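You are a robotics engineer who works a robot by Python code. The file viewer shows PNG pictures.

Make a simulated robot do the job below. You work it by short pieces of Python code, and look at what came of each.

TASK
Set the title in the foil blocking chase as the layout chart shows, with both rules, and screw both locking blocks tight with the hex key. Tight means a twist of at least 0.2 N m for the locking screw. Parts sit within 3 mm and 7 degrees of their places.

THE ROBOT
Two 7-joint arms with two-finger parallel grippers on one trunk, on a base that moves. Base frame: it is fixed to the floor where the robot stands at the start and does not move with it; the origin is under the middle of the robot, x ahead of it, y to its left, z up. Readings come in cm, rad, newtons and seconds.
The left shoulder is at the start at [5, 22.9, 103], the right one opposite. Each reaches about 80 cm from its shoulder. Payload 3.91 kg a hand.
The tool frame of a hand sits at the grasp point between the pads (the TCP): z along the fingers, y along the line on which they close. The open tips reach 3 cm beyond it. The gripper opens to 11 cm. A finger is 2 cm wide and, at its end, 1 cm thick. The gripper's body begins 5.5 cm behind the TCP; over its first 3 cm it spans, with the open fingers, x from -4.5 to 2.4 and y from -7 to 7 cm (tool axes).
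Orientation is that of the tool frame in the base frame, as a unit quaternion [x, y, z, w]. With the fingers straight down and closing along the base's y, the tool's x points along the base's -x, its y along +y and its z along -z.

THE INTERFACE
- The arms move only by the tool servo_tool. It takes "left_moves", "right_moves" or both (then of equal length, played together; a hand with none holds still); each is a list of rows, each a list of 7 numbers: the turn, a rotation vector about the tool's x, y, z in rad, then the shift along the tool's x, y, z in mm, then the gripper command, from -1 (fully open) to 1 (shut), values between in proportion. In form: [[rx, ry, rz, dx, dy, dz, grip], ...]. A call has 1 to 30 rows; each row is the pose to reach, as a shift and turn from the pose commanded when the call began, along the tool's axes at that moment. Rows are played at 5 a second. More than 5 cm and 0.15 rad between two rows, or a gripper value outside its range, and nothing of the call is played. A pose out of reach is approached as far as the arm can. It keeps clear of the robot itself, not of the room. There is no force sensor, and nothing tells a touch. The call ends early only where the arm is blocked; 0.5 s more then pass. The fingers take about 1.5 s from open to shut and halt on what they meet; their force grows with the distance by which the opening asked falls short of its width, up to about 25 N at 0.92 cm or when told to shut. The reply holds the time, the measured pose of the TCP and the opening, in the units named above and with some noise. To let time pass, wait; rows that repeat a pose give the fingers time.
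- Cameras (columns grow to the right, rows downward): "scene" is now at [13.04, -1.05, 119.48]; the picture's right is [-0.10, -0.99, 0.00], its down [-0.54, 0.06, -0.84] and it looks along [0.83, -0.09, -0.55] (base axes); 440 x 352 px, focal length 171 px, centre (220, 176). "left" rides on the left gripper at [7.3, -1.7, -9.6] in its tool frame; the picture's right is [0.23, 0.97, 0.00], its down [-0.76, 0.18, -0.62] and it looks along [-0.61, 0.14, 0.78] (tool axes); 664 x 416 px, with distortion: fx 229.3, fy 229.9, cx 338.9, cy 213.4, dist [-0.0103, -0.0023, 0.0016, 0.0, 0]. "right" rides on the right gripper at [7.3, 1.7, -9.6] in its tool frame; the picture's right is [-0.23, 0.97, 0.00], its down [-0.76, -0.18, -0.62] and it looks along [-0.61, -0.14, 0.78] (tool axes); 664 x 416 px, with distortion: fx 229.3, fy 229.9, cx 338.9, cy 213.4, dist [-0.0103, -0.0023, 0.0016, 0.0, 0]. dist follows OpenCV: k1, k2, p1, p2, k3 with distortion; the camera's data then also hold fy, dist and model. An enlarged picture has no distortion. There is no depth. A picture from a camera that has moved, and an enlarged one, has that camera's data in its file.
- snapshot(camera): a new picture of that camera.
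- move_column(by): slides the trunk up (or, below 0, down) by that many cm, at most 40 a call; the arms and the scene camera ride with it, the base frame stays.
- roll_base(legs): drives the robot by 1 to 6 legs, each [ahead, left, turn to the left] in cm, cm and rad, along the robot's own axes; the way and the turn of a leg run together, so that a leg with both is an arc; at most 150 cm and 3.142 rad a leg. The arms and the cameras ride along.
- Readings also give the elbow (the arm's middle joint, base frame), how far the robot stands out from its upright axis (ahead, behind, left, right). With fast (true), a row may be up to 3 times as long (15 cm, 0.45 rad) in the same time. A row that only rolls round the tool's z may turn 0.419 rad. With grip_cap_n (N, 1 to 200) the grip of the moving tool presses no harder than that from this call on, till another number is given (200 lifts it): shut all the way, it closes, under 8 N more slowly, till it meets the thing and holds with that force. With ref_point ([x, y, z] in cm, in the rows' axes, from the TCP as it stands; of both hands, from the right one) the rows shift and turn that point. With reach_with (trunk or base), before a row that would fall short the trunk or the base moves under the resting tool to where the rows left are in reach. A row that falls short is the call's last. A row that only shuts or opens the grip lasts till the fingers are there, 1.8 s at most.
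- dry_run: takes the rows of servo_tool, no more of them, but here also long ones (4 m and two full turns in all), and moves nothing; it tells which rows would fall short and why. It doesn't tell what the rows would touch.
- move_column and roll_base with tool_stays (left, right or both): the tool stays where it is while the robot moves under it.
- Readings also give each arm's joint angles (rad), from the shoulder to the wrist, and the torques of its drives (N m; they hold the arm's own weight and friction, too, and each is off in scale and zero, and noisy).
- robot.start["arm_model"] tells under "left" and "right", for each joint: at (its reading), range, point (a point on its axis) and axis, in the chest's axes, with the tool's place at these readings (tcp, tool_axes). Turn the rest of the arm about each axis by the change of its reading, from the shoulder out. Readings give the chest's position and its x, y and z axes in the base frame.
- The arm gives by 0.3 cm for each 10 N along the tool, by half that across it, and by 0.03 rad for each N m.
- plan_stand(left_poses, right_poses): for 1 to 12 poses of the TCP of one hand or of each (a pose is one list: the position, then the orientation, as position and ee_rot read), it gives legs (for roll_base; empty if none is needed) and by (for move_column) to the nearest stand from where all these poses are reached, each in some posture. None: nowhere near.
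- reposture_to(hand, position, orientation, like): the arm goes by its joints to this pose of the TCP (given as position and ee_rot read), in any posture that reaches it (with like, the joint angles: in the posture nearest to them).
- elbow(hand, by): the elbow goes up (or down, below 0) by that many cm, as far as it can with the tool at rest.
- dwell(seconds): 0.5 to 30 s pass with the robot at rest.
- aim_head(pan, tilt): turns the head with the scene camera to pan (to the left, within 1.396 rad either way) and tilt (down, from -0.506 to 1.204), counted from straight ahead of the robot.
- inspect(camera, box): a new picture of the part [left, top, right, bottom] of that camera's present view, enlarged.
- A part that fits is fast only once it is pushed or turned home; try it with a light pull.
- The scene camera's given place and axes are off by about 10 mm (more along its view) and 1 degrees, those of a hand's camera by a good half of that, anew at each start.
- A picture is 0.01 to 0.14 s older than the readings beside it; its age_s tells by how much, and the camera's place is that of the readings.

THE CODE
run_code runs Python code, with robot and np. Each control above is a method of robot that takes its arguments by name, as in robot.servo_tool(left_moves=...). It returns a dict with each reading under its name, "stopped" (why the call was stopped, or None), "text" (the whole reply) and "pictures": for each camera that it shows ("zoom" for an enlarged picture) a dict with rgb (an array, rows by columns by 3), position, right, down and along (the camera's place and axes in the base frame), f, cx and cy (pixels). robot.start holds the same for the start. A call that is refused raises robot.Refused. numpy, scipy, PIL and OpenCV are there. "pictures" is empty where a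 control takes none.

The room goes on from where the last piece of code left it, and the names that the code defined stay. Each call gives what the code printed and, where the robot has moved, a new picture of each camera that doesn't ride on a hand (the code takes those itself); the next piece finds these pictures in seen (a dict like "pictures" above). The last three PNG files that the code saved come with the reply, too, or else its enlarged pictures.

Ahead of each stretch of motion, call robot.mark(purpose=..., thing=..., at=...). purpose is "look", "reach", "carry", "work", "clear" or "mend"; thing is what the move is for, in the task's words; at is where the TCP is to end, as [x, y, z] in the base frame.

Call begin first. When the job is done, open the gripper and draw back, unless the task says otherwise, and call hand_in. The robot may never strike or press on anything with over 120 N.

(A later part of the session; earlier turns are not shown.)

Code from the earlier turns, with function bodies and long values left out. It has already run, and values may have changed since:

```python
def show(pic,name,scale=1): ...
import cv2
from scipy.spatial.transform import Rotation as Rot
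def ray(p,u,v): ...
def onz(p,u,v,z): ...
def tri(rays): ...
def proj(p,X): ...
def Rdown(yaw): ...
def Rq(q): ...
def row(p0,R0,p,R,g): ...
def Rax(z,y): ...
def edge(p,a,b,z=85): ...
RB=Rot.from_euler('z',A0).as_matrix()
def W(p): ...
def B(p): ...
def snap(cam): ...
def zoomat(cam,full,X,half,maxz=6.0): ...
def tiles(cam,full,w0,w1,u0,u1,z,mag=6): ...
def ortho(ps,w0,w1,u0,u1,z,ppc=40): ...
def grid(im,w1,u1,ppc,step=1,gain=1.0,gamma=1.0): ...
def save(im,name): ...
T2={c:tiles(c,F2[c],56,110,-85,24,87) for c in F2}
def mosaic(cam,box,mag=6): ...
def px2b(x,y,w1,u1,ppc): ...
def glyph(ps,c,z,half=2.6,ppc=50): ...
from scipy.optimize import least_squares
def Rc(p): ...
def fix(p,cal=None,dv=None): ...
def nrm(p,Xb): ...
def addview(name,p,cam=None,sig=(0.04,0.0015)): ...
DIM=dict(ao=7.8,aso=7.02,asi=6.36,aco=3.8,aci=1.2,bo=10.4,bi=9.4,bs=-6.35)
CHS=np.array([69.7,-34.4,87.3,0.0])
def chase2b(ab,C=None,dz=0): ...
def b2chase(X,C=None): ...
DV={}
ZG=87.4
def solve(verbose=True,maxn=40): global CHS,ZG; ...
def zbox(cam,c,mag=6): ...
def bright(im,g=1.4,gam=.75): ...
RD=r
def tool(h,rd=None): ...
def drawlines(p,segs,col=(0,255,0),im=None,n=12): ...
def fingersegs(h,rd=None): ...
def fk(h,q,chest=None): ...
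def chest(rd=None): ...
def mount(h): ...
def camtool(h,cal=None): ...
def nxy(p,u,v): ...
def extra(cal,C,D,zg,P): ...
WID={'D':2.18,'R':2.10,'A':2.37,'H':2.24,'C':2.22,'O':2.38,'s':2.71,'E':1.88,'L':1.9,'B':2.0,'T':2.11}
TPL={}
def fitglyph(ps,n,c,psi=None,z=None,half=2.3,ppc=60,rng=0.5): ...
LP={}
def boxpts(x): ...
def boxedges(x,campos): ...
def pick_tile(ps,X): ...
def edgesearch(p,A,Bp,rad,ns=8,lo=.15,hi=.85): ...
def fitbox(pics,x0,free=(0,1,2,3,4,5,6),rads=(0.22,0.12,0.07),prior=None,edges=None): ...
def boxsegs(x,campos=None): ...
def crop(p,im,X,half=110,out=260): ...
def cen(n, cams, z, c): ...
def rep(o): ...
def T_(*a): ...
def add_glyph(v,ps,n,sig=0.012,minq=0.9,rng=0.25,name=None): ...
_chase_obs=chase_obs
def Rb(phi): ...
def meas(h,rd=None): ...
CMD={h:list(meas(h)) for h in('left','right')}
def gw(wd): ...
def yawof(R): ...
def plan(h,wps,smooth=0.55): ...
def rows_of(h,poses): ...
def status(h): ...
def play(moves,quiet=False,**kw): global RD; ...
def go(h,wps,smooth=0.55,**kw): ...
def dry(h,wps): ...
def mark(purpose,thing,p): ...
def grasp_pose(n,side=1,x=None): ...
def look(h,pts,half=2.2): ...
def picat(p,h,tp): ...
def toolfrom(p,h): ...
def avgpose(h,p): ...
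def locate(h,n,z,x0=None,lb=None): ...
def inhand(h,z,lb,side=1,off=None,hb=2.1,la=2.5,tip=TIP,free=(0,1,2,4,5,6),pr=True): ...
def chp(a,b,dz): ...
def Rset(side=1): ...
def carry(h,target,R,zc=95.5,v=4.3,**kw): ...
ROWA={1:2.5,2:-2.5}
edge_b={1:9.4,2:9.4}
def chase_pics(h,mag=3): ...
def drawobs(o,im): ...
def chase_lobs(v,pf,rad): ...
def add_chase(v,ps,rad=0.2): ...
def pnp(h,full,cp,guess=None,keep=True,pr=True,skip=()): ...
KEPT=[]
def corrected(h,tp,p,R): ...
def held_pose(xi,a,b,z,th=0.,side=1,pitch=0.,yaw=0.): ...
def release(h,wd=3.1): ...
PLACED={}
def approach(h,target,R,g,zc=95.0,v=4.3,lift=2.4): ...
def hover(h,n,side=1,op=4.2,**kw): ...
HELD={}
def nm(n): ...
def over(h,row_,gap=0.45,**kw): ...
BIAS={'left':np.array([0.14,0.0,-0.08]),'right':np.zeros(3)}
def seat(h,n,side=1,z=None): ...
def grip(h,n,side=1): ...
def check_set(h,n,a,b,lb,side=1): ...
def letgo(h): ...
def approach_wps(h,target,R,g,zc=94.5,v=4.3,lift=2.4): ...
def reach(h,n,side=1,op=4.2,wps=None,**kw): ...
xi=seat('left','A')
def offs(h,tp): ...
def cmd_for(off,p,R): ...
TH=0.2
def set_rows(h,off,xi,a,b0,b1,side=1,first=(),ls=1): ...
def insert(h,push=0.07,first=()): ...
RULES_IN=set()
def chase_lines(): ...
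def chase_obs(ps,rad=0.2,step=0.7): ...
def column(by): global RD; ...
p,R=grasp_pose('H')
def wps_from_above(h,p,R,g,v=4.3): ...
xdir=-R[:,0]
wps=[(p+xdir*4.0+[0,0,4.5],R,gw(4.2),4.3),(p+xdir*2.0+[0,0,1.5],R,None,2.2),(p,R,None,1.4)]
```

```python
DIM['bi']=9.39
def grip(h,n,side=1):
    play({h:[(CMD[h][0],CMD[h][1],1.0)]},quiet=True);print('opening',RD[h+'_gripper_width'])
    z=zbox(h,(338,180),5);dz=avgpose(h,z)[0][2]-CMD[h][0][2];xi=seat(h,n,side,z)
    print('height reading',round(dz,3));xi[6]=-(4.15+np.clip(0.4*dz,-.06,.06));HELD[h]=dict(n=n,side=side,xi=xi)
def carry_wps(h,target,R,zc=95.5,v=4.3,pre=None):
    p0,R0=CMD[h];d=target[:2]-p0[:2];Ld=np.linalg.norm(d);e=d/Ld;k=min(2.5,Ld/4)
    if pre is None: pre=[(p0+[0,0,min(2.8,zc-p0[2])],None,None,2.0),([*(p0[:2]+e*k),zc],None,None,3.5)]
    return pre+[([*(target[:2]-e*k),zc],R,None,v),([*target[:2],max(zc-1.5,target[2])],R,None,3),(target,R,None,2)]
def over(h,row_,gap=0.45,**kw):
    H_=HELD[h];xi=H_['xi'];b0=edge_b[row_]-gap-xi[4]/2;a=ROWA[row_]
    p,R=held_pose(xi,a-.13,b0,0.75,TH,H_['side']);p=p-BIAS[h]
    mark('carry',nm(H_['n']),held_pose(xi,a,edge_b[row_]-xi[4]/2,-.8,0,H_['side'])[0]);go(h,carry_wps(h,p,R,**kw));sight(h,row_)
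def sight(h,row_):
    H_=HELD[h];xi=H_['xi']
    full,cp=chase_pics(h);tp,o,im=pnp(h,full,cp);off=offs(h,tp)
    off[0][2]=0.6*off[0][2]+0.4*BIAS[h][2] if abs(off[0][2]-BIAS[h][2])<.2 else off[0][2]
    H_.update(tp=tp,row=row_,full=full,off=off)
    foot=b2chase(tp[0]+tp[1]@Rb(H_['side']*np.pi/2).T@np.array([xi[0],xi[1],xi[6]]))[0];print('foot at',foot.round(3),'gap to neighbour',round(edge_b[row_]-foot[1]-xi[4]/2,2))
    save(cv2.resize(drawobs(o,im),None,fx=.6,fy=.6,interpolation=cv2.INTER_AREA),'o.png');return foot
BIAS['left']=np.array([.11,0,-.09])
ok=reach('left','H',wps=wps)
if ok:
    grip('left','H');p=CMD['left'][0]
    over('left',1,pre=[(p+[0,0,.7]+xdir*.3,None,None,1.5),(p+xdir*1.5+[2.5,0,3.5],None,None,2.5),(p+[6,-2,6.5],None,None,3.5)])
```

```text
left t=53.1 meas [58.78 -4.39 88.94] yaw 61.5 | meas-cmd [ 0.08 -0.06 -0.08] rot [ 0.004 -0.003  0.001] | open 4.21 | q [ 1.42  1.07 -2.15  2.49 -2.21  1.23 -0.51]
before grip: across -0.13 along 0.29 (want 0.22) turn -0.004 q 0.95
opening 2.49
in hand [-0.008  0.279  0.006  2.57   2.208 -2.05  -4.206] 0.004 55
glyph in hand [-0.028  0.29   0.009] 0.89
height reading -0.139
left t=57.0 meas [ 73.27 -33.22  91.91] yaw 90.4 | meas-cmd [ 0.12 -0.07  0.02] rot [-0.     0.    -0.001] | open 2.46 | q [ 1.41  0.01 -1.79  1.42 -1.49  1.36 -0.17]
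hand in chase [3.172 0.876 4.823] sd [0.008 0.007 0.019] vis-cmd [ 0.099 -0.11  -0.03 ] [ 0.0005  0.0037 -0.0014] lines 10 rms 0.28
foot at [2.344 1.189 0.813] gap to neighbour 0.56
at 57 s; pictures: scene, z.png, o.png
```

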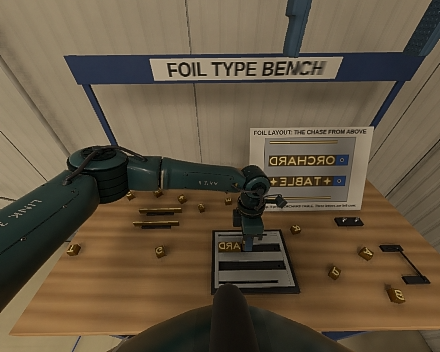

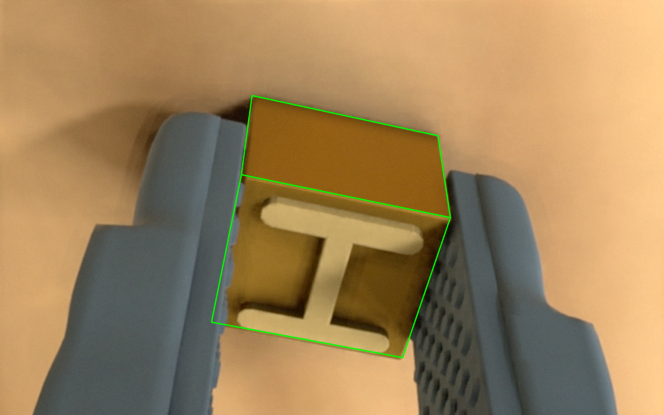

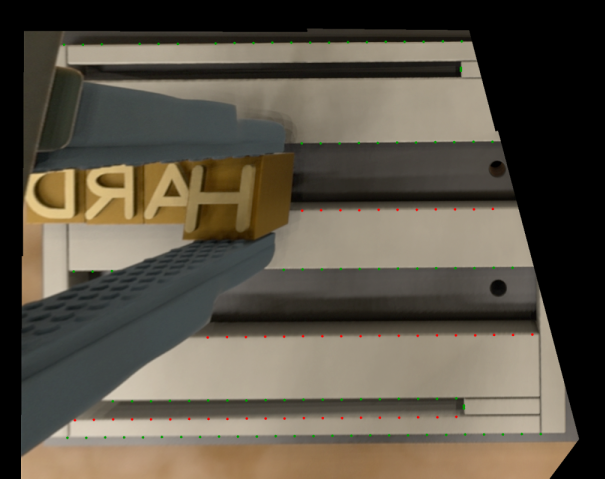

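```python
def grip(h,n,side=1):
    play({h:[(CMD[h][0],CMD[h][1],1.0)]},quiet=True);print('opening',RD[h+'_gripper_width'])
    z=zbox(h,(338,180),5);dz=avgpose(h,z)[0][2]-CMD[h][0][2];xi=seat(h,n,side,z)
    print('height reading',round(dz,3));xi[6]=-(4.15+np.clip(0.4*dz,-.06,.06));xi[1]+=0.58*side*(-xi[6]-4.17);HELD[h]=dict(n=n,side=side,xi=xi)
xi=HELD['left']['xi'];xi[1]+=0.58*(-xi[6]-4.17)
if insert('left'): letgo('left')
```

```text
left t=59.1 meas [ 72.53 -32.54  90.32] yaw 90.5 | meas-cmd [ 0.06 -0.06 -0.09] rot [-0.002  0.001 -0.001] | open 2.46 | q [ 1.44  0.03 -1.88  1.59 -1.71  1.26  0.04]
hand in chase [2.467 1.577 3.258] sd [0.009 0.12  0.012] vis-cmd [ 0.067 -0.084 -0.11 ] [-0.0041  0.0036 -0.0013] lines 10 rms 0.3
foot z -0.836 left face 2.943 neighbour 2.846 OK
hand in chase [2.48  1.766 3.262] sd [0.009 0.12  0.012] vis-cmd [ 0.078  0.105 -0.107] [-0.0049  0.0034 -0.0012] lines 10 rms 0.3
H glyph at [2.479 1.723] yaw -0.001 q 0.97 gap 0.024
edge now 0.623
at 60 s; pictures: scene, set.png
```

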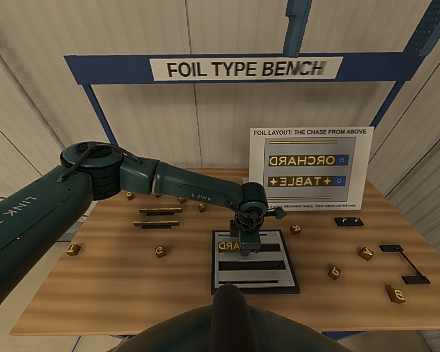

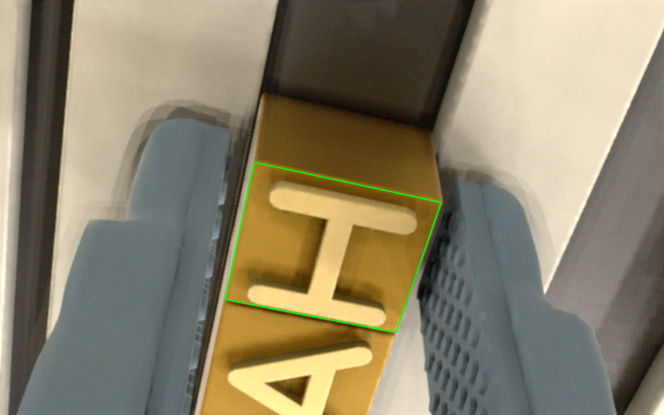

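```python
full=snap('left');m=mosaic('left',[470,90,664,380],3.5);m['cam']='left'
tpf=picat(m,'left',CMD['left']);cp_,cR_=chest();segs=[]
for z in [60,70,82,85,95]:
    for rad in [10,14]:
        an=np.linspace(-1.57,1.57,14);pts=[np.array([cp_[0],cp_[1],z])+cR_@np.array([np.cos(a),np.sin(a),0])*rad for a in an]
        if z==85: segs+=[(pts[i],pts[i+1]) for i in range(13)]
segs.append((W([53.9,-40,84.87]),W([53.9,10,84.87])))
segs.append((np.array([cp_[0],cp_[1],30]),np.array([cp_[0],cp_[1],100])))
save(drawlines(tpf,segs),'m.png')
best=max(np.linalg.norm(fk('left',[2.0,.6,-1.4,q4,0,0,0])[0]-19*fk('left',[2.0,.6,-1.4,q4,0,0,0])[1][:,2]-[5,22.9,0]) for q4 in np.linspace(.035,.5,20));print(best)
for q4 in [.035,.3,.5,.7,.9,2.44,2.51]:
    a=fk('left',[2.0,.6,-1.4,q4,0,0,0]);print(q4,np.linalg.norm(a[0]-19*a[1][:,2]-[5,22.9,0]).round(1))
```

```text
61.13565840574964
0.035 61.1
0.3 60.9
0.5 60.1
0.7 58.7
0.9 56.7
2.44 24.7
2.51 22.8
at 60 s; pictures: m.png
```

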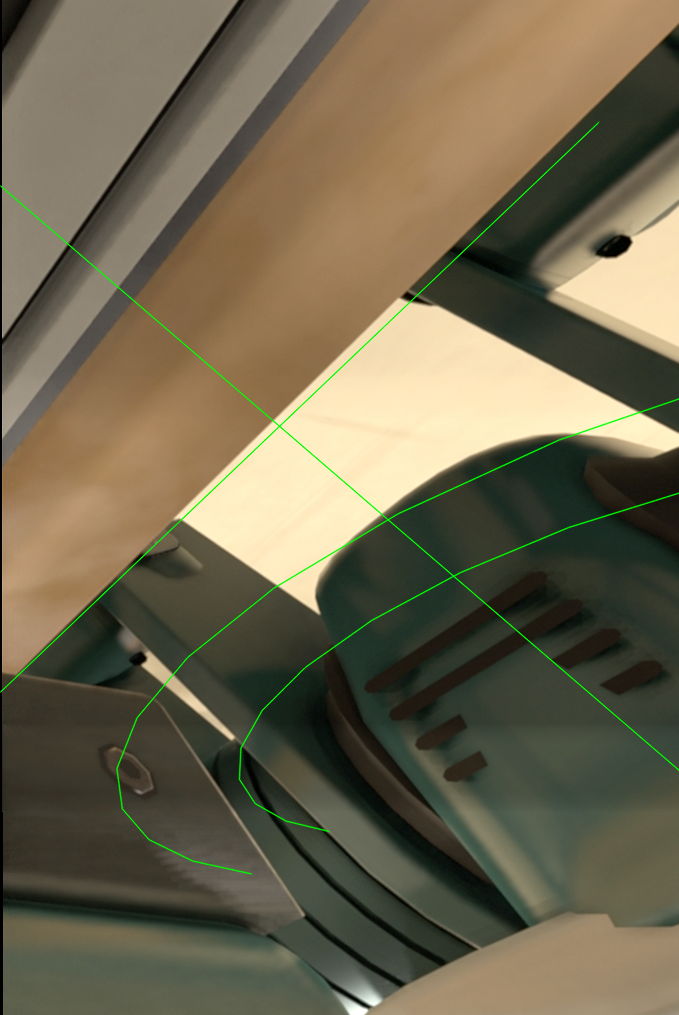

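```python
def inchest(X): cp_,cR_=chest();return (X-np.array([cp_[0],cp_[1],0]))@cR_
for name,(u,v) in dict(Lpost_in=(185,522),Lpost_in2=(315,608),Lpost_out=(110,605),Lpost_out2=(470,940),ring=(218,775),ring2=(370,1000),Rpost_a=(455,245),Rpost_a2=(678,358),Rpost_b=(415,290),Rpost_b2=(678,432)).items():
    o,d=ray(tpf,u,v);o=inchest(o);d=d@chest()[1]
    print(name,[ (o+d*(x-o[0])/d[0]).round(0).tolist() for x in (10,5,0,-5,-10,-15)])
k=KEPT[0];f0=picat(k[1],'left',k[3]);im=bright(f0['rgb'],1.5)[120:380,440:664];f1=bright(full['rgb'],1.5)[120:380,440:664]
save(cv2.resize(np.hstack([im,f1]),None,fx=2.8,fy=2.8,interpolation=cv2.INTER_CUBIC),'m.png')
```

```text
Lpost_in [[10.0, 1.0, 79.0], [5.0, 4.0, 75.0], [0.0, 6.0, 71.0], [-5.0, 9.0, 67.0], [-10.0, 11.0, 64.0], [-15.0, 14.0, 60.0]]
Lpost_in2 [[10.0, -0.0, 84.0], [5.0, 2.0, 81.0], [0.0, 4.0, 78.0], [-5.0, 7.0, 75.0], [-10.0, 9.0, 72.0], [-15.0, 12.0, 69.0]]
Lpost_out [[10.0, 5.0, 79.0], [5.0, 9.0, 75.0], [0.0, 12.0, 72.0], [-5.0, 16.0, 68.0], [-10.0, 19.0, 64.0], [-15.0, 22.0, 61.0]]
Lpost_out2 [[10.0, 3.0, 92.0], [5.0, 5.0, 91.0], [0.0, 8.0, 89.0], [-5.0, 11.0, 88.0], [-10.0, 14.0, 87.0], [-15.0, 17.0, 85.0]]
ring [[10.0, 6.0, 86.0], [5.0, 9.0, 84.0], [0.0, 13.0, 81.0], [-5.0, 16.0, 79.0], [-10.0, 20.0, 76.0], [-15.0, 23.0, 74.0]]
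ring2 [[10.0, 6.0, 93.0], [5.0, 9.0, 91.0], [0.0, 13.0, 90.0], [-5.0, 16.0, 89.0], [-10.0, 20.0, 87.0], [-15.0, 23.0, 86.0]]
Rpost_a [[10.0, -10.0, 78.0], [5.0, -10.0, 74.0], [0.0, -9.0, 71.0], [-5.0, -8.0, 67.0], [-10.0, -8.0, 63.0], [-15.0, -7.0, 59.0]]
Rpost_a2 [[10.0, -10.0, 84.0], [5.0, -10.0, 81.0], [0.0, -9.0, 79.0], [-5.0, -8.0, 76.0], [-10.0, -8.0, 73.0], [-15.0, -7.0, 70.0]]
Rpost_b [[10.0, -9.0, 78.0], [5.0, -8.0, 75.0], [0.0, -7.0, 71.0], [-5.0, -6.0, 67.0], [-10.0, -5.0, 63.0], [-15.0, -5.0, 59.0]]
Rpost_b2 [[10.0, -9.0, 86.0], [5.0, -8.0, 83.0], [0.0, -7.0, 80.0], [-5.0, -6.0, 78.0], [-10.0, -6.0, 75.0], [-15.0, -5.0, 73.0]]
at 60 s; pictures: m.png
```

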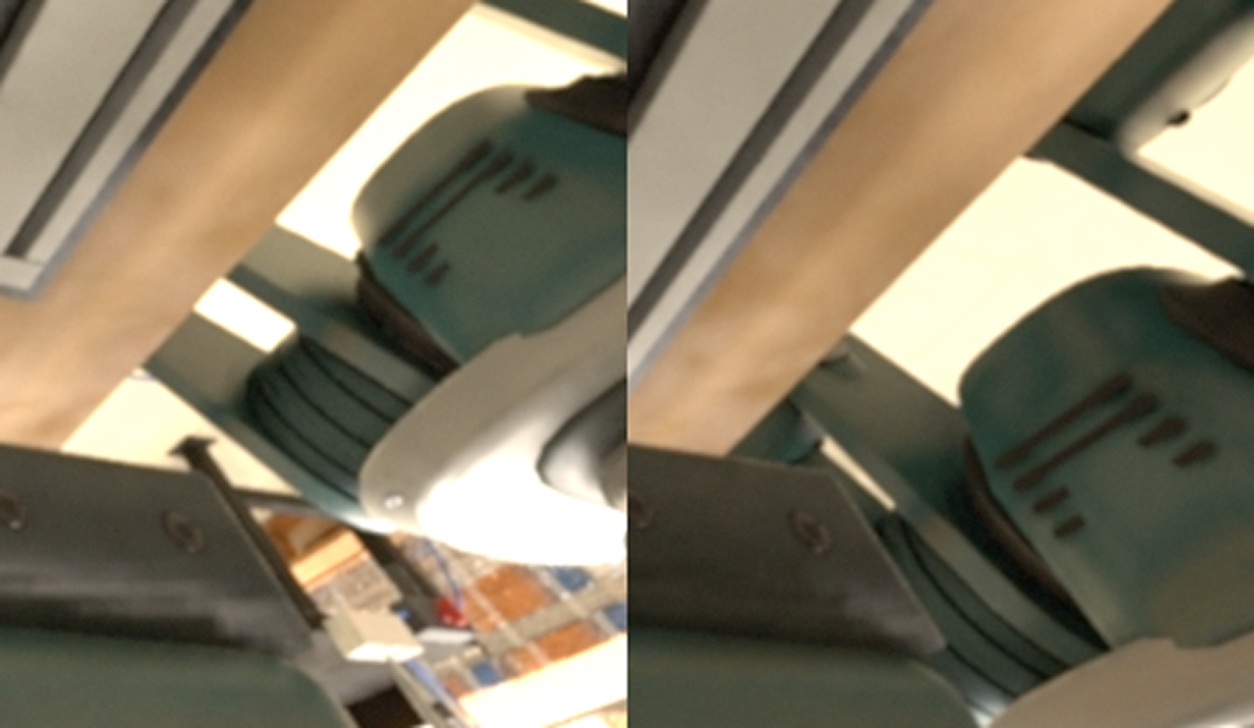

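```python
off_before={h:meas(h)[0]-CMD[h][0] for h in CMD}
go('left',[(CMD['left'][0]+[0,0,2.4],None,None,2.0),(CMD['left'][0]+[1,1.5,6],None,None,3)])
mark('reach','letter C',grasp_pose('C')[0])
c0,cR0=chest()
RD=robot.roll_base(legs=[[0,0,-0.36]],tool_stays='left');print(RD['text'])
print(status('left'))
full,cp=chase_pics('left');tp,o,im=pnp('left',full,cp);print(rep(o))
```

```text
left t=61.0 meas [ 73.42 -30.96  96.46] yaw 90.5 | meas-cmd [-0.06  0.02  0.05] rot [-0.007 -0.    -0.001] | open 3.08 | q [ 1.55  0.11 -1.8   1.68 -1.62  1.34  0.02]
clock: 64.5
left_position: [76.53, -22.13, 96.41]
left_ee_rot: [0.749, -0.663, 0.002, 0.0]
left_gripper_width: 3.08
left_joint angles: [1.593, 0.545, -1.861, 2.018, -1.681, 1.311, 0.281]
left_joint torques: [17.49, -0.24, 5.35, 0.15, -0.1, 0.04, 0.12]
left_elbow: [79.08, 6.99, 123.14]
right_position: [67.28, -41.61, 138.33]
right_ee_rot: [0.123, 0.992, 0.0, -0.001]
right_gripper_width: 10.97
right_joint angles: [2.396, 0.552, -1.487, 1.602, -0.789, 2.005, -1.88]
right_joint torques: [13.01, -1.43, 3.33, -1.4, 0.1, 0.04, 0.07]
right_elbow: [52.0, -63.59, 143.57]
trunk travel left (down, up): [-45.2, 5.1]
robot x, y, heading: [38.43, -21.6, -0.242]
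stands out: [43.7, 29.5, 43.8, 43.8]
chest position: [38.47, -21.47, 123.3]
chest axes: [[0.97, -0.243, 0.0], [0.243, 0.97, 0.0], [0.0, 0.0, 1.0]]
head pan, tilt: [0.0, 0.719]
left t=64.5 meas [ 73.39 -30.99  96.41] yaw 90.2 | meas-cmd [-0.08 -0.01  0.  ] rot [-0.002  0.001 -0.006] | open 3.08 | q [ 1.59  0.55 -1.86  2.02 -1.68  1.31  0.28]
hand in chase [3.375 3.149 9.215] sd [0.017 0.033 0.018] vis-cmd [-0.04  -0.004 -0.154] [-0.0033  0.0026 -0.0053] lines 10 rms 0.23
[('ao', 1, 18, 0, 7.805), ('aco', 1, 9, 0, 3.801), ('aci', 1, 9, 1, 1.184), ('asi', 1, 15, 0, 6.373), ('bo', 1, 6, 0, 10.395), ('ao', -1, 25, 0, 7.799), ('aco', -1, 21, 1, 3.844), ('aci', -1, 16, 0, 1.19), ('aso', -1, 21, 1, 7.083), ('asi', -1, 21, 0, 6.369)]
at 64 s; pictures: scene, 311_zoom.png, 312_zoom.png, 313_zoom.png
```

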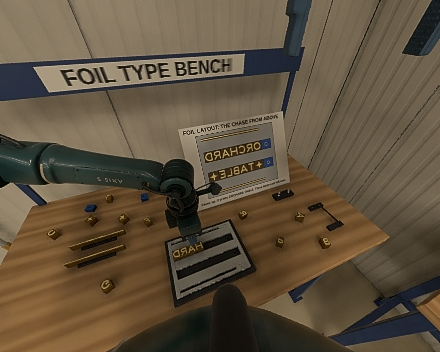

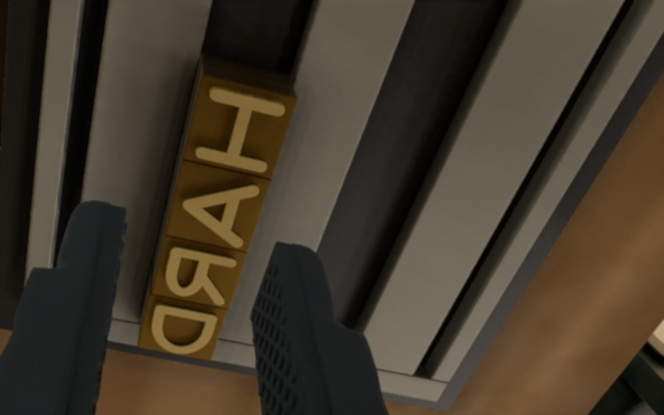

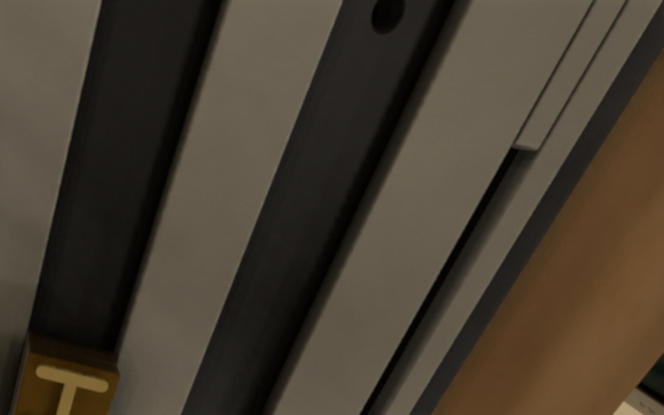

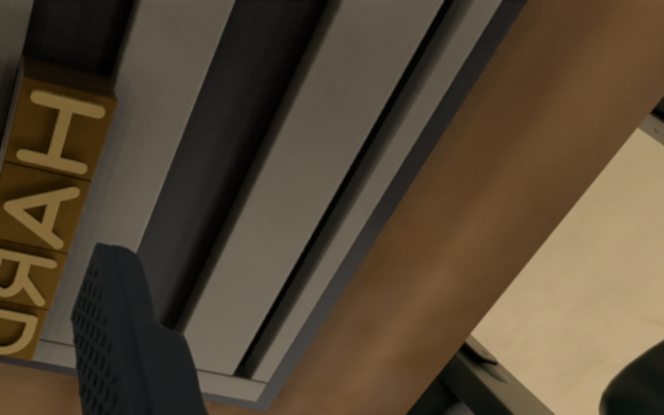

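```python
CMD['right']=list(meas('right'));CMD['right'][1]=Rb(yawof(CMD['right'][1]))
CMD['left'][0]=CMD['left'][0]+[-.1,0,-.03];CMD['left'][1]=Rot.from_euler('z',-.003).as_matrix()@CMD['left'][1]
def swing(p0,p1,phi0,phi1,g=None,v=4.3,om=0.135,tilt=None):
    n=int(np.ceil(abs(phi1-phi0)/1.5));n=max(n,1);p0=np.array(p0,float);p1=np.array(p1,float)
    return [(p0+(p1-p0)*(i/n),Rb(phi0+(phi1-phi0)*i/n),g,v,om) for i in range(1,n+1)]
p,R=grasp_pose('C');phi1=yawof(R)+2*np.pi;phi0=yawof(CMD['left'][1])
def wC(om): return swing(CMD['left'][0],p+[-.5,-1,7],phi0,phi1,gw(4.2),om=om)+[(p+[0,0,3.2],R,None,2.5)]
print(dry('left',wC(.135)))
mark('reach','letter C',p)
try: go('left',wC(.24));OM=.24
except robot.Refused as e:
    print('refused',e);OM=.135
```

```text
left hand would fall short: row 13, 14, 15, 16, 17 (row 13: joint 7 at its end (1 is at the shoulder); short by 0.6 cm and 0.942 rad; another posture of the arm reaches the last pose; with reach_with the robot looks for a place from which the rows are in reach)
refused row 2 steps farther than a row can; nothing moved
at 64 s; pictures: scene
```

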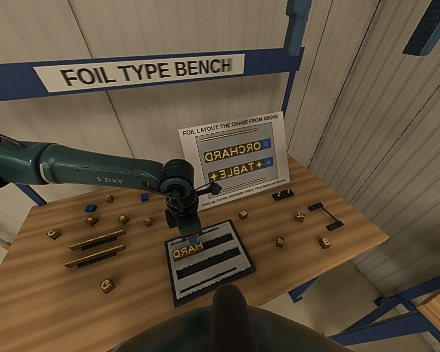

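```python
def rows_of(h,poses):
    p0,R0=CMD[h];out=[];prev=np.zeros(3)
    for p,R,g in poses:
        r_=np.array(row(p0,R0,p,R,g),float);v=r_[:3];a=np.linalg.norm(v)
        if a>1e-6:
            v=min([v*(1+2*np.pi*k/a) for k in(-2,-1,0,1)],key=lambda c:np.linalg.norm(c-prev))
        r_[:3]=v;prev=v;out.append([float(x) for x in r_])
    return out
def safe_go(h,wps,**kw):
    t=dry(h,wps)
    if 'every row' not in t: raise RuntimeError(t)
    return go(h,wps,**kw)
print(len(plan('left',wC(.142))),dry('left',wC(.142)))
```

```text
32 every row is in reach
at 64 s; pictures: scene
```

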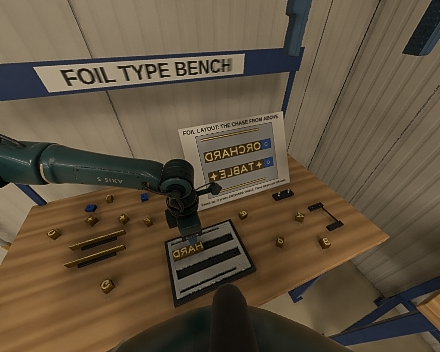

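```python
wps=swing(CMD['left'][0],p+[-.5,-1,5.5],phi0,phi1,gw(4.2),om=.147)+[(p+[0,0,3.2],R,None,2.5)]
print(len(plan('left',wps)))
mark('reach','letter C',p);safe_go('left',wps)
full,zs=look('left',[[*LP['C'][:2],ZG-.7]],1.9);x,xb,zz=locate('left','C',zs[0]);save(drawlines(zz,boxsegs(xb,zz['position'])),'z.png')
a=avgpose('left',full);print((a[0]-CMD['left'][0]).round(2),Rot.from_matrix(a[1]@CMD['left'][1].T).as_rotvec().round(4))
show(full,'h.png',1.2)
```

```text
30
left t=71.4 meas [94.84 11.21 92.21] yaw -45.8 | meas-cmd [ 0.19 -0.18 -0.01] rot [ 0.     0.    -0.007] | open 4.17 | q [ 1.44  1.33 -1.82  1.3  -1.5   1.2   2.67]
C glyph [-0.19  0.21] 0.1 q 0.98 box [-0.13  0.16] 0.0 [ 2.547  2.164 86.966 84.721] 0.004 56
[ 0.24 -0.2  -0.11] [ 0.0009  0.0008 -0.0067]
at 71 s; pictures: scene, z.png, h.png
```

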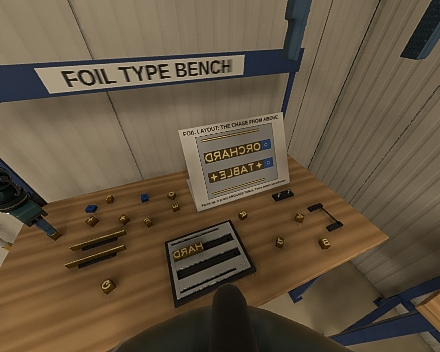

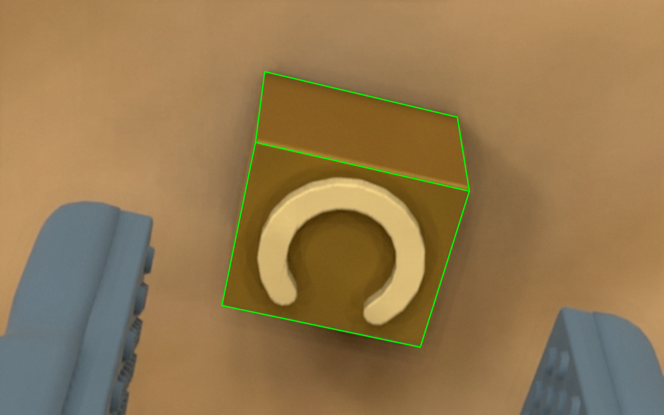

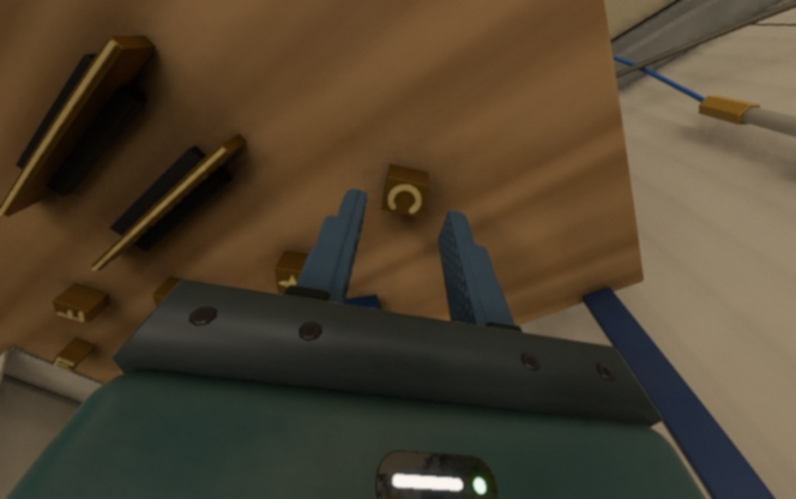

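```python
d=np.array([.17,-.085,0]);CMD['left'][0]=CMD['left'][0]+d;CMD['left'][1]=Rot.from_euler('z',-.004).as_matrix()@CMD['left'][1]
x=x+np.array([d[0],d[1],-.004]);p,R=grasp_pose('C',1,x)
def check_before(h,n,side=1):
    z=zbox(h,(338,180),4.5);zz=picat(z,h,(np.zeros(3),Rb(side*np.pi/2)));off=max(0,1.32-WID[n[0]]/2)
    x,q=fitglyph(zz,n,(0,off),psi=0.,z=-4.17+2.3,rng=.5);print('before grip: across %.2f along %.2f (want %.2f) turn %.3f q %.2f'%(x[0],x[1],off,x[2],q))
    save(bright(z['rgb'],1.6),'z.png')
    return q>0.85 and abs(x[0])<.3 and -0.17<x[1]-off<0.3 and (abs(x[2])<.06 or n=='O')
go('left',[(p+[0,0,1.2],R,None,2),(p,R,None,1.2)])
def over_swing(h,row_,phi0,gap=0.45,zc=95.3,via=None):
    H_=HELD[h];xi=H_['xi'];b0=edge_b[row_]-gap-xi[4]/2;a=ROWA[row_];s=H_['side']
    p,R=held_pose(xi,a-.13,b0,0.75,TH,s);p=p-BIAS[h];p0=CMD[h][0];phi1=CHS[3]+s*np.pi/2
    dirn=np.sign(phi1-phi0);ph_a=phi0+dirn*min(.2,abs(phi1-phi0)/4);ph_b=phi1-dirn*min(.25,abs(phi1-phi0)/4)
    wps=[(p0+[0,0,1.5],None,None,1.8),(p0+[0,0,4.5],Rb(ph_a),None,2.5,.147)]
    q0=np.array([*p0[:2],zc-.5]);q1=np.array([p[0],p[1],zc]);q1[:2]+=(q0[:2]-q1[:2])/np.linalg.norm(q0[:2]-q1[:2])*1.0
    wps+=swing(q0,q1,ph_a,ph_b,om=.147)+[(p+[0,0,1.8],R,None,2.5,.147),(p,R,None,2)]
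    mark('carry',nm(H_['n']),held_pose(xi,a,edge_b[row_]-xi[4]/2,-.8,0,s)[0]);print('rows',len(plan(h,wps)));safe_go(h,wps);sight(h,row_)
if check_before('left','C'):
    grip('left','C');BIAS['left']=np.array([.06,0,-.1]);over_swing('left',1,yawof(CMD['left'][1])+2*np.pi)
```

```text
left t=72.5 meas [94.7  11.49 88.91] yaw -45.6 | meas-cmd [ 0.07 -0.02 -0.11] rot [ 0.003  0.001 -0.001] | open 4.17 | q [ 1.37  1.29 -1.83  1.24 -1.47  1.12  2.64]
before grip: across 0.11 along 0.30 (want 0.24) turn -0.003 q 0.95
opening 2.5
in hand [-1.600e-02  3.490e-01 -1.000e-03  2.555e+00  2.152e+00 -2.050e+00
 -4.268e+00] 0.006 53
glyph in hand [-0.014  0.273 -0.001] 0.93
height reading -0.134
rows 31
left t=80.3 meas [ 73.29 -35.39  91.95] yaw 90.7 | meas-cmd [ 0.07 -0.1   0.05] rot [-0.001  0.004  0.004] | open 2.49 | q [ 1.45  0.42 -1.82  1.73 -1.52  1.27  0.1 ]
hand in chase [ 3.194 -1.333  4.839] sd [0.008 0.008 0.018] vis-cmd [ 0.072 -0.171 -0.026] [-0.0021  0.0061  0.0039] lines 12 rms 0.62
foot at [ 2.355 -1.095  0.829] gap to neighbour 0.63
at 80 s; pictures: scene, z.png, o.png
```

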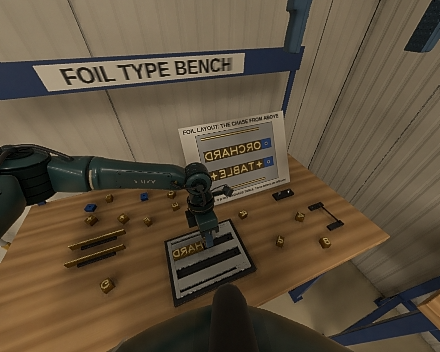

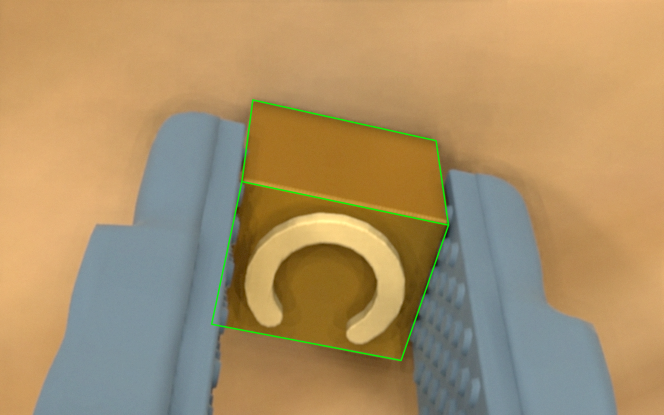

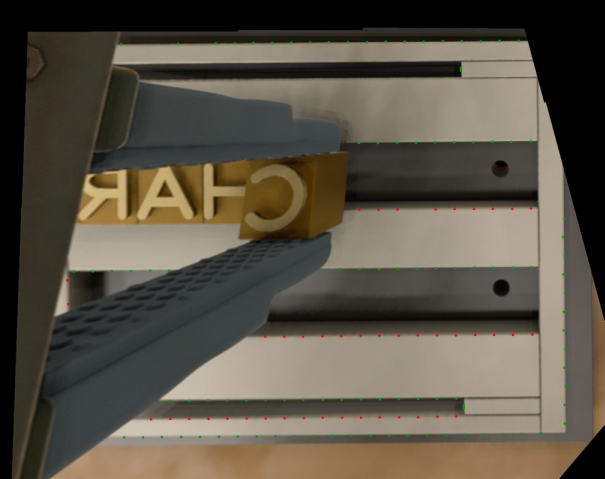

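```python
z=picat(zbox('left',(338,230),4),'left',HELD['left']['tp'])
for n,b in [('A',4.01)]:
    x,q=fitglyph(z,n,chp(2.5,b,0)[:2],psi=CHS[3],z=CHS[2]+1.5,rng=.25);print(n,b2chase([*x[:2],0])[0][:2].round(3),q)
edge_b[1]=0.645
if insert('left',push=.08): letgo('left')
```

```text
A [2.48 3.93] 0.9193128347396851
left t=82.3 meas [ 72.58 -34.96  90.34] yaw 90.4 | meas-cmd [ 0.06 -0.38 -0.07] rot [-0.008 -0.002  0.002] | open 2.49 | q [ 1.47  0.39 -1.92  1.86 -1.78  1.23  0.32]
hand in chase [ 2.514 -0.835  3.323] sd [0.007 0.006 0.011] vis-cmd [ 0.088 -0.396 -0.049] [-0.0075  0.0001  0.0004] lines 13 rms 0.24
foot z -0.773 left face 0.5 neighbour 0.645 OK
hand in chase [ 2.534 -0.594  3.329] sd [0.007 0.006 0.011] vis-cmd [ 0.105 -0.154 -0.043] [-0.0006 -0.0039  0.0012] lines 13 rms 0.24
C glyph at [ 2.543 -0.588] yaw -0.005 q 0.95 gap 0.148
edge now -1.673
at 83 s; pictures: scene, set.png
```

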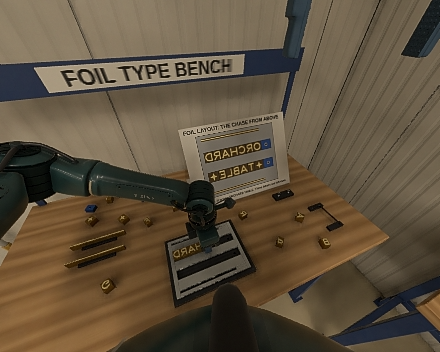

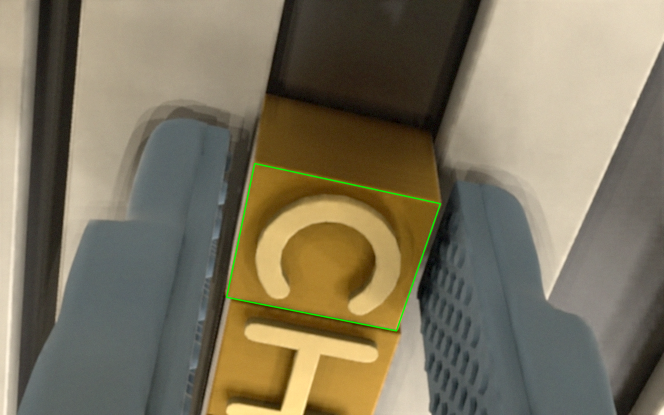

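```python
def hullsegs(tp):
    S=[]
    def box(lo,hi):
        c=[np.array([x,y,z]) for x in(lo[0],hi[0]) for y in(lo[1],hi[1]) for z in(lo[2],hi[2])]
        for i in range(8):
            for j in range(i):
                if np.sum(c[i]!=c[j])==1: S.append((W(tp[0]+tp[1]@c[i]),W(tp[0]+tp[1]@c[j])))
    box((-4.5,-5.5,-11.5),(2.4,5.5,-5.5));box((6,-3.7,-13),(10,.3,-9));return S
a=zbox('scene',(203,220),3.5);fr=snap('right');uv=proj(fix(fr),W(CMD['left'][0]+[0,0,10]))[0];print(uv)
b=zbox('right',uv,3.0)
ia=cv2.resize(drawlines(fix(a),hullsegs(CMD['left'])),None,fx=1.7,fy=1.7,interpolation=cv2.INTER_CUBIC);ib=drawlines(fix(b),hullsegs(CMD['left']))
save(ia,'a.png');save(cv2.resize(ib,None,fx=1.4,fy=1.4,interpolation=cv2.INTER_CUBIC),'b.png')
```

```text
[437.37989201  85.46637549]
at 83 s; pictures: a.png, b.png
```

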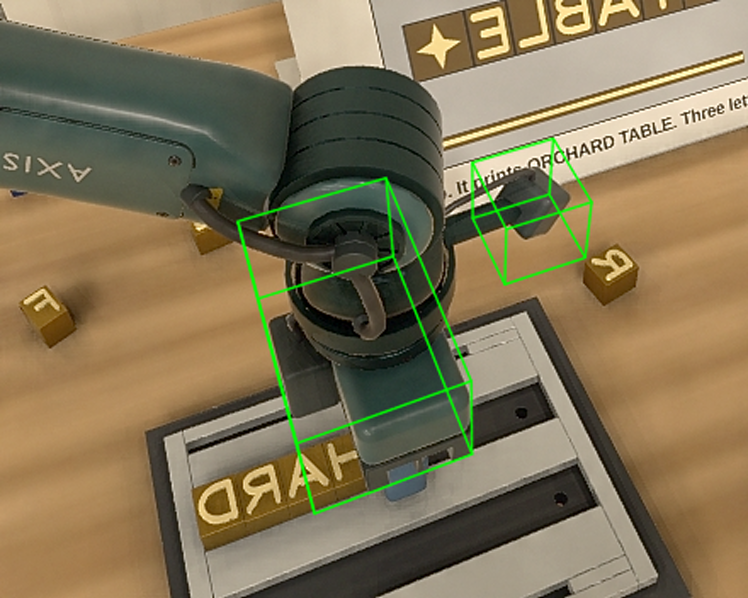

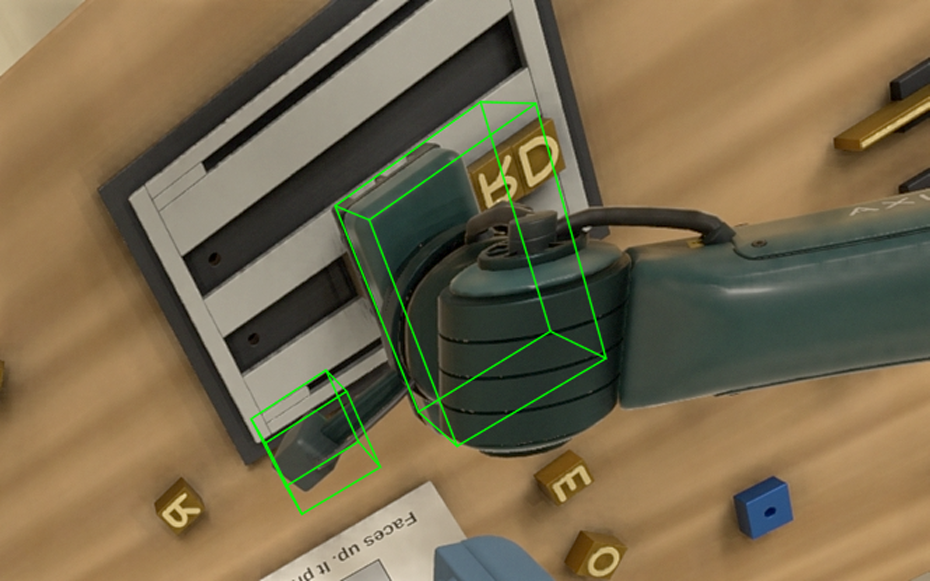

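```python
pO,RO=grasp_pose('O');p0=CMD['left'][0];ph0=yawof(CMD['left'][1]);phO=yawof(RO)
wl=[(p0+[0,0,2.4],None,None,2.0),(p0+[2,1.5,5],None,None,3.5),([90,-23.5,94.5],Rb(phO-.15),gw(4.2),3.6),([97.3,-25.5,93.6],RO,None,3),(pO+[0,0,3.2],RO,None,2)]
pR,RR=grasp_pose('R2',-1);phR=yawof(RR);ph0r=yawof(CMD['right'][1]);print(np.degrees([phO,ph0r,phR]))
wr=swing(CMD['right'][0],pR+[-1,0,9],ph0r,phR,gw(4.2),om=.14)+[(pR+[0,0,3.2],RR,None,2.5)]
print(dry('left',wl));print(dry('right',wr));PL,PR=plan('left',wl),plan('right',wr);print(len(PL),len(PR))
print(robot.dry_run(left_moves=rows_of('left',PL+[PL[-1]]*(len(PR)-len(PL))),right_moves=rows_of('right',PR))['text'])
```

```text
[ 137.2         -20.89716808 -167.33597207]
every row is in reach
every row is in reach
14 23
every row is in reach
at 83 s; pictures: scene
```

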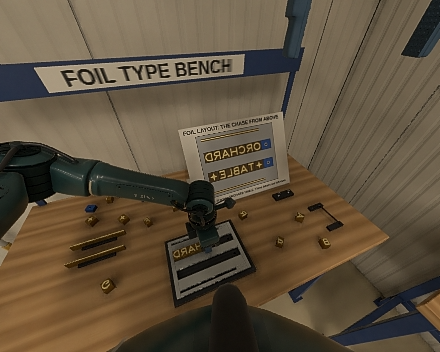

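```python
mark('reach','letters R and O',pR)
play({'left':PL,'right':PR})
full,zs=look('right',[[*LP['R2'][:2],ZG-.7]],1.9);xR,xbR,zz=locate('right','R2',zs[0]);i1=drawlines(zz,boxsegs(xbR,zz['position']))
a=avgpose('right',full);print((a[0]-CMD['right'][0]).round(2),Rot.from_matrix(a[1]@CMD['right'][1].T).as_rotvec().round(4))
fullR=full;zR=zs[0]
full,zs=look('left',[[*LP['O'][:2],ZG-.7]],1.9);xO,xbO,zz=locate('left','O',zs[0]);i2=drawlines(zz,boxsegs(xbO,zz['position']))
save(np.hstack([i1[:410,:660],i2[:410,:660]]),'z.png')
def fsegs(tp,o):
    return [(W(tp[0]+tp[1]@np.array(a)),W(tp[0]+tp[1]@np.array(b))) for s in(-1,1) for a,b in[((1,s*o,3),(-1,s*o,3)),((1,s*o,3),(1,s*o,0)),((-1,s*o,3),(-1,s*o,0)),((1,s*o,3),(1,s*(o+1),3))]]
zfR=picat(zbox('right',(338,190),5),'right',CMD['right'])
save(cv2.resize(drawlines(zfR,fsegs(CMD['right'],RD['right_gripper_width']/2+.065)),None,fx=1.8,fy=1.8,interpolation=cv2.INTER_CUBIC),'f.png')
```

```text
left t=87.9 meas [ 98.42 -28.22  92.21] yaw 137.0 | meas-cmd [ 0.05 -0.06 -0.01] rot [-0.001  0.003 -0.003] | open 4.14 | q [ 1.46  0.41 -1.81  0.96 -1.49  1.28  0.16]
right t=87.9 meas [ 78.91 -50.84  92.24] yaw -167.4 | meas-cmd [ 0.05 -0.18  0.02] rot [-0.     0.002 -0.001] | open 4.21 | q [ 1.74  0.26 -2.22  1.45 -1.3   1.    0.48]
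R2 glyph [-0.02  0.14] -0.2 q 0.98 box [0.01 0.13] -0.2 [ 2.565  1.947 86.966 84.734] 0.003 56
[-0.01 -0.23  0.06] [-0.0004  0.0013 -0.0015]
O glyph [-0.15  0.14] 0.0 q 0.97 box [-0.15  0.13] 0.4 [ 2.511  2.323 86.966 84.756] 0.005 53
at 88 s; pictures: scene, z.png, f.png
```

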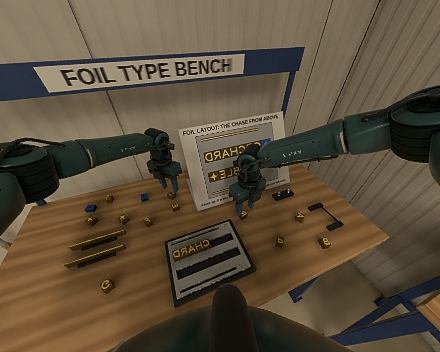

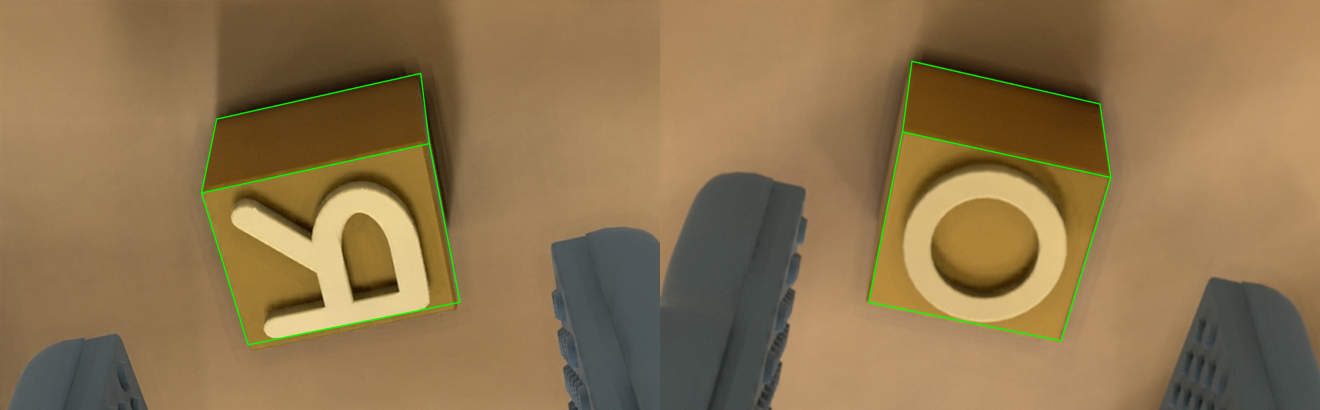

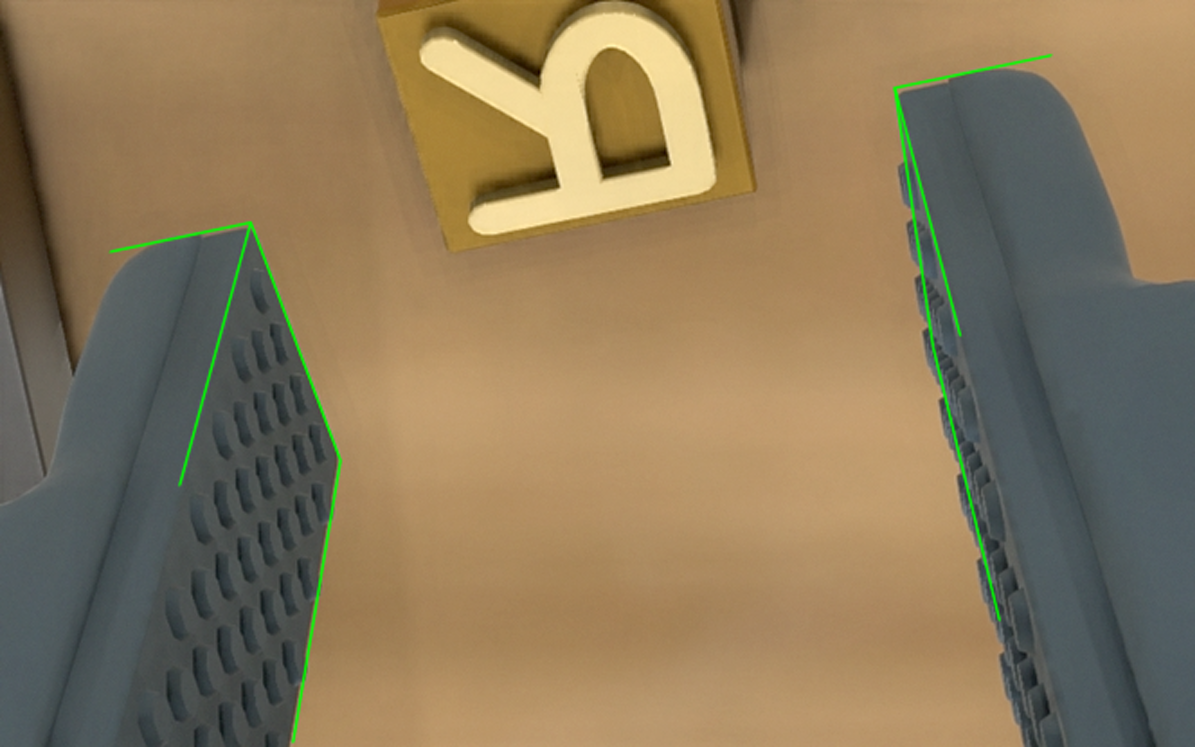

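```python
def camfit(ps,sig=(0.2,0.004),pr=True):
    """pictures (any camera) with their pose fitted to the chase"""
    pf=fix(ps);x=np.zeros(6);p0=pf[0];o0=np.array(p0['position']);R0=Rc(p0)
    def at(x):
        R=Rot.from_rotvec(x[3:]).as_matrix()@R0;out=[]
        for p in pf: q=dict(p);q['position']=o0+x[:3];q['right'],q['down'],q['along']=R.T;out.append(q)
        return out
    for rad in(0.3,0.12):
        L,o,im=chase_lobs('x',at(x),rad)
        def res(x):
            o_=B(o0+x[:3]);Rr=RB.T@Rot.from_rotvec(x[3:]).as_matrix()@R0;out=[x[:3]/sig[0],x[3:]/sig[1]]
            for v,k,sg,xy,s,_ in L:
                d=np.c_[xy,np.ones(len(xy))]@Rr.T;tt=(CHS[2]-o_[2])/d[:,2];X=b2chase(o_+d*tt[:,None]);out.append((X[:,0 if k[0]=='a' else 1]-sg*DIM[k])/(s*tt))
            return np.concatenate(out)
        s=least_squares(res,x,loss='cauchy',x_scale=[.1,.1,.1,.003,.003,.003]);x=s.x
    if pr: print('camfit',x.round(3),len(L),round(float(np.sqrt(np.mean(s.fun[6:]**2))),2))
    return at(x)
def survey(cam='scene',z=None,name='sv.png'):
    f=snap(cam);ts=tiles(cam,fix(f),CHS[0]-9,CHS[0]+9,CHS[1]-11.5,CHS[1]+11.5,CHS[2]+.5);pf=camfit(ts)
    for n,(a,b,lb) in PLACED.items():
        if n[0] in TPL:
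            x,q=fitglyph(pf,n,chp(a,b,0)[:2],psi=CHS[3],z=CHS[2]+1.5,rng=.25);c=b2chase([*x[:2],0])[0];print(n,c[:2].round(3),'yaw %.3f q %.2f'%(x[2]-CHS[3],q),'from %.3f to %.3f'%(c[1]+lb/2,c[1]-lb/2))
    save(bright(ortho(pf,CHS[0]-9.5,CHS[0]+9.5,CHS[1]-12,CHS[1]+12,CHS[2]+(1.4 if z is None else z),48)),name);return pf
pf=survey()
pR,RR=grasp_pose('R2',-1,xR);xO[2]=xbO[2]*.5+xO[2]*.5;pO,RO=grasp_pose('O',1,xO)
play({'left':plan('left',[(pO+[0,0,1.2],RO,None,2),(pO,RO,None,1.2)]),'right':plan('right',[(pR+[0,0,1.2],RR,None,2),(pR,RR,None,1.2)])})
ok=check_before('left','O') & check_before('right','R2',-1)
def seated(h,n,side):
    print('opening',RD[h+'_gripper_width']);z=zbox(h,(338,180),5);dz=avgpose(h,z)[0][2]-CMD[h][0][2];xi=seat(h,n,side,z)
    print('height reading',round(dz,3));xi[6]=-(4.15+np.clip(0.4*dz,-.06,.06));xi[1]+=0.58*side*(-xi[6]-4.17);HELD[h]=dict(n=n,side=side,xi=xi)
if ok:
    play({h:[(CMD[h][0],CMD[h][1],1.)] for h in CMD},quiet=True);seated('left','O',1);seated('right','R2',-1)
```

```text
camfit [ 0.04   0.019  0.031 -0.     0.001 -0.001] 16 0.07
D [2.536 8.305] yaw 0.006 q 0.97 from 9.367 to 7.243
R [2.488 6.193] yaw -0.001 q 0.97 from 7.210 to 5.176
A [2.469 3.957] yaw -0.006 q 0.98 from 5.122 to 2.792
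H [2.463 1.643] yaw -0.006 q 0.98 from 2.743 to 0.543
C [ 2.54  -0.591] yaw -0.005 q 0.97 from 0.494 to -1.676
left t=89.2 meas [ 98.35 -28.09  88.87] yaw 137.6 | meas-cmd [ 0.13 -0.07 -0.15] rot [-0.001  0.003  0.003] | open 4.14 | q [ 1.41  0.39 -1.81  0.92 -1.5   1.24  0.15]
right t=89.2 meas [ 79.01 -50.57  89.1 ] yaw -167.3 | meas-cmd [ 0.16 -0.05  0.08] rot [-0.     0.002  0.004] | open 4.21 | q [ 1.65  0.25 -2.19  1.41 -1.37  1.    0.49]
before grip: across -0.07 along 0.33 (want 0.14) turn -0.088 q 0.95
before grip: across 0.02 along 0.09 (want 0.29) turn -0.002 q 0.98
at 89 s; pictures: scene, sv.png, z.png
```

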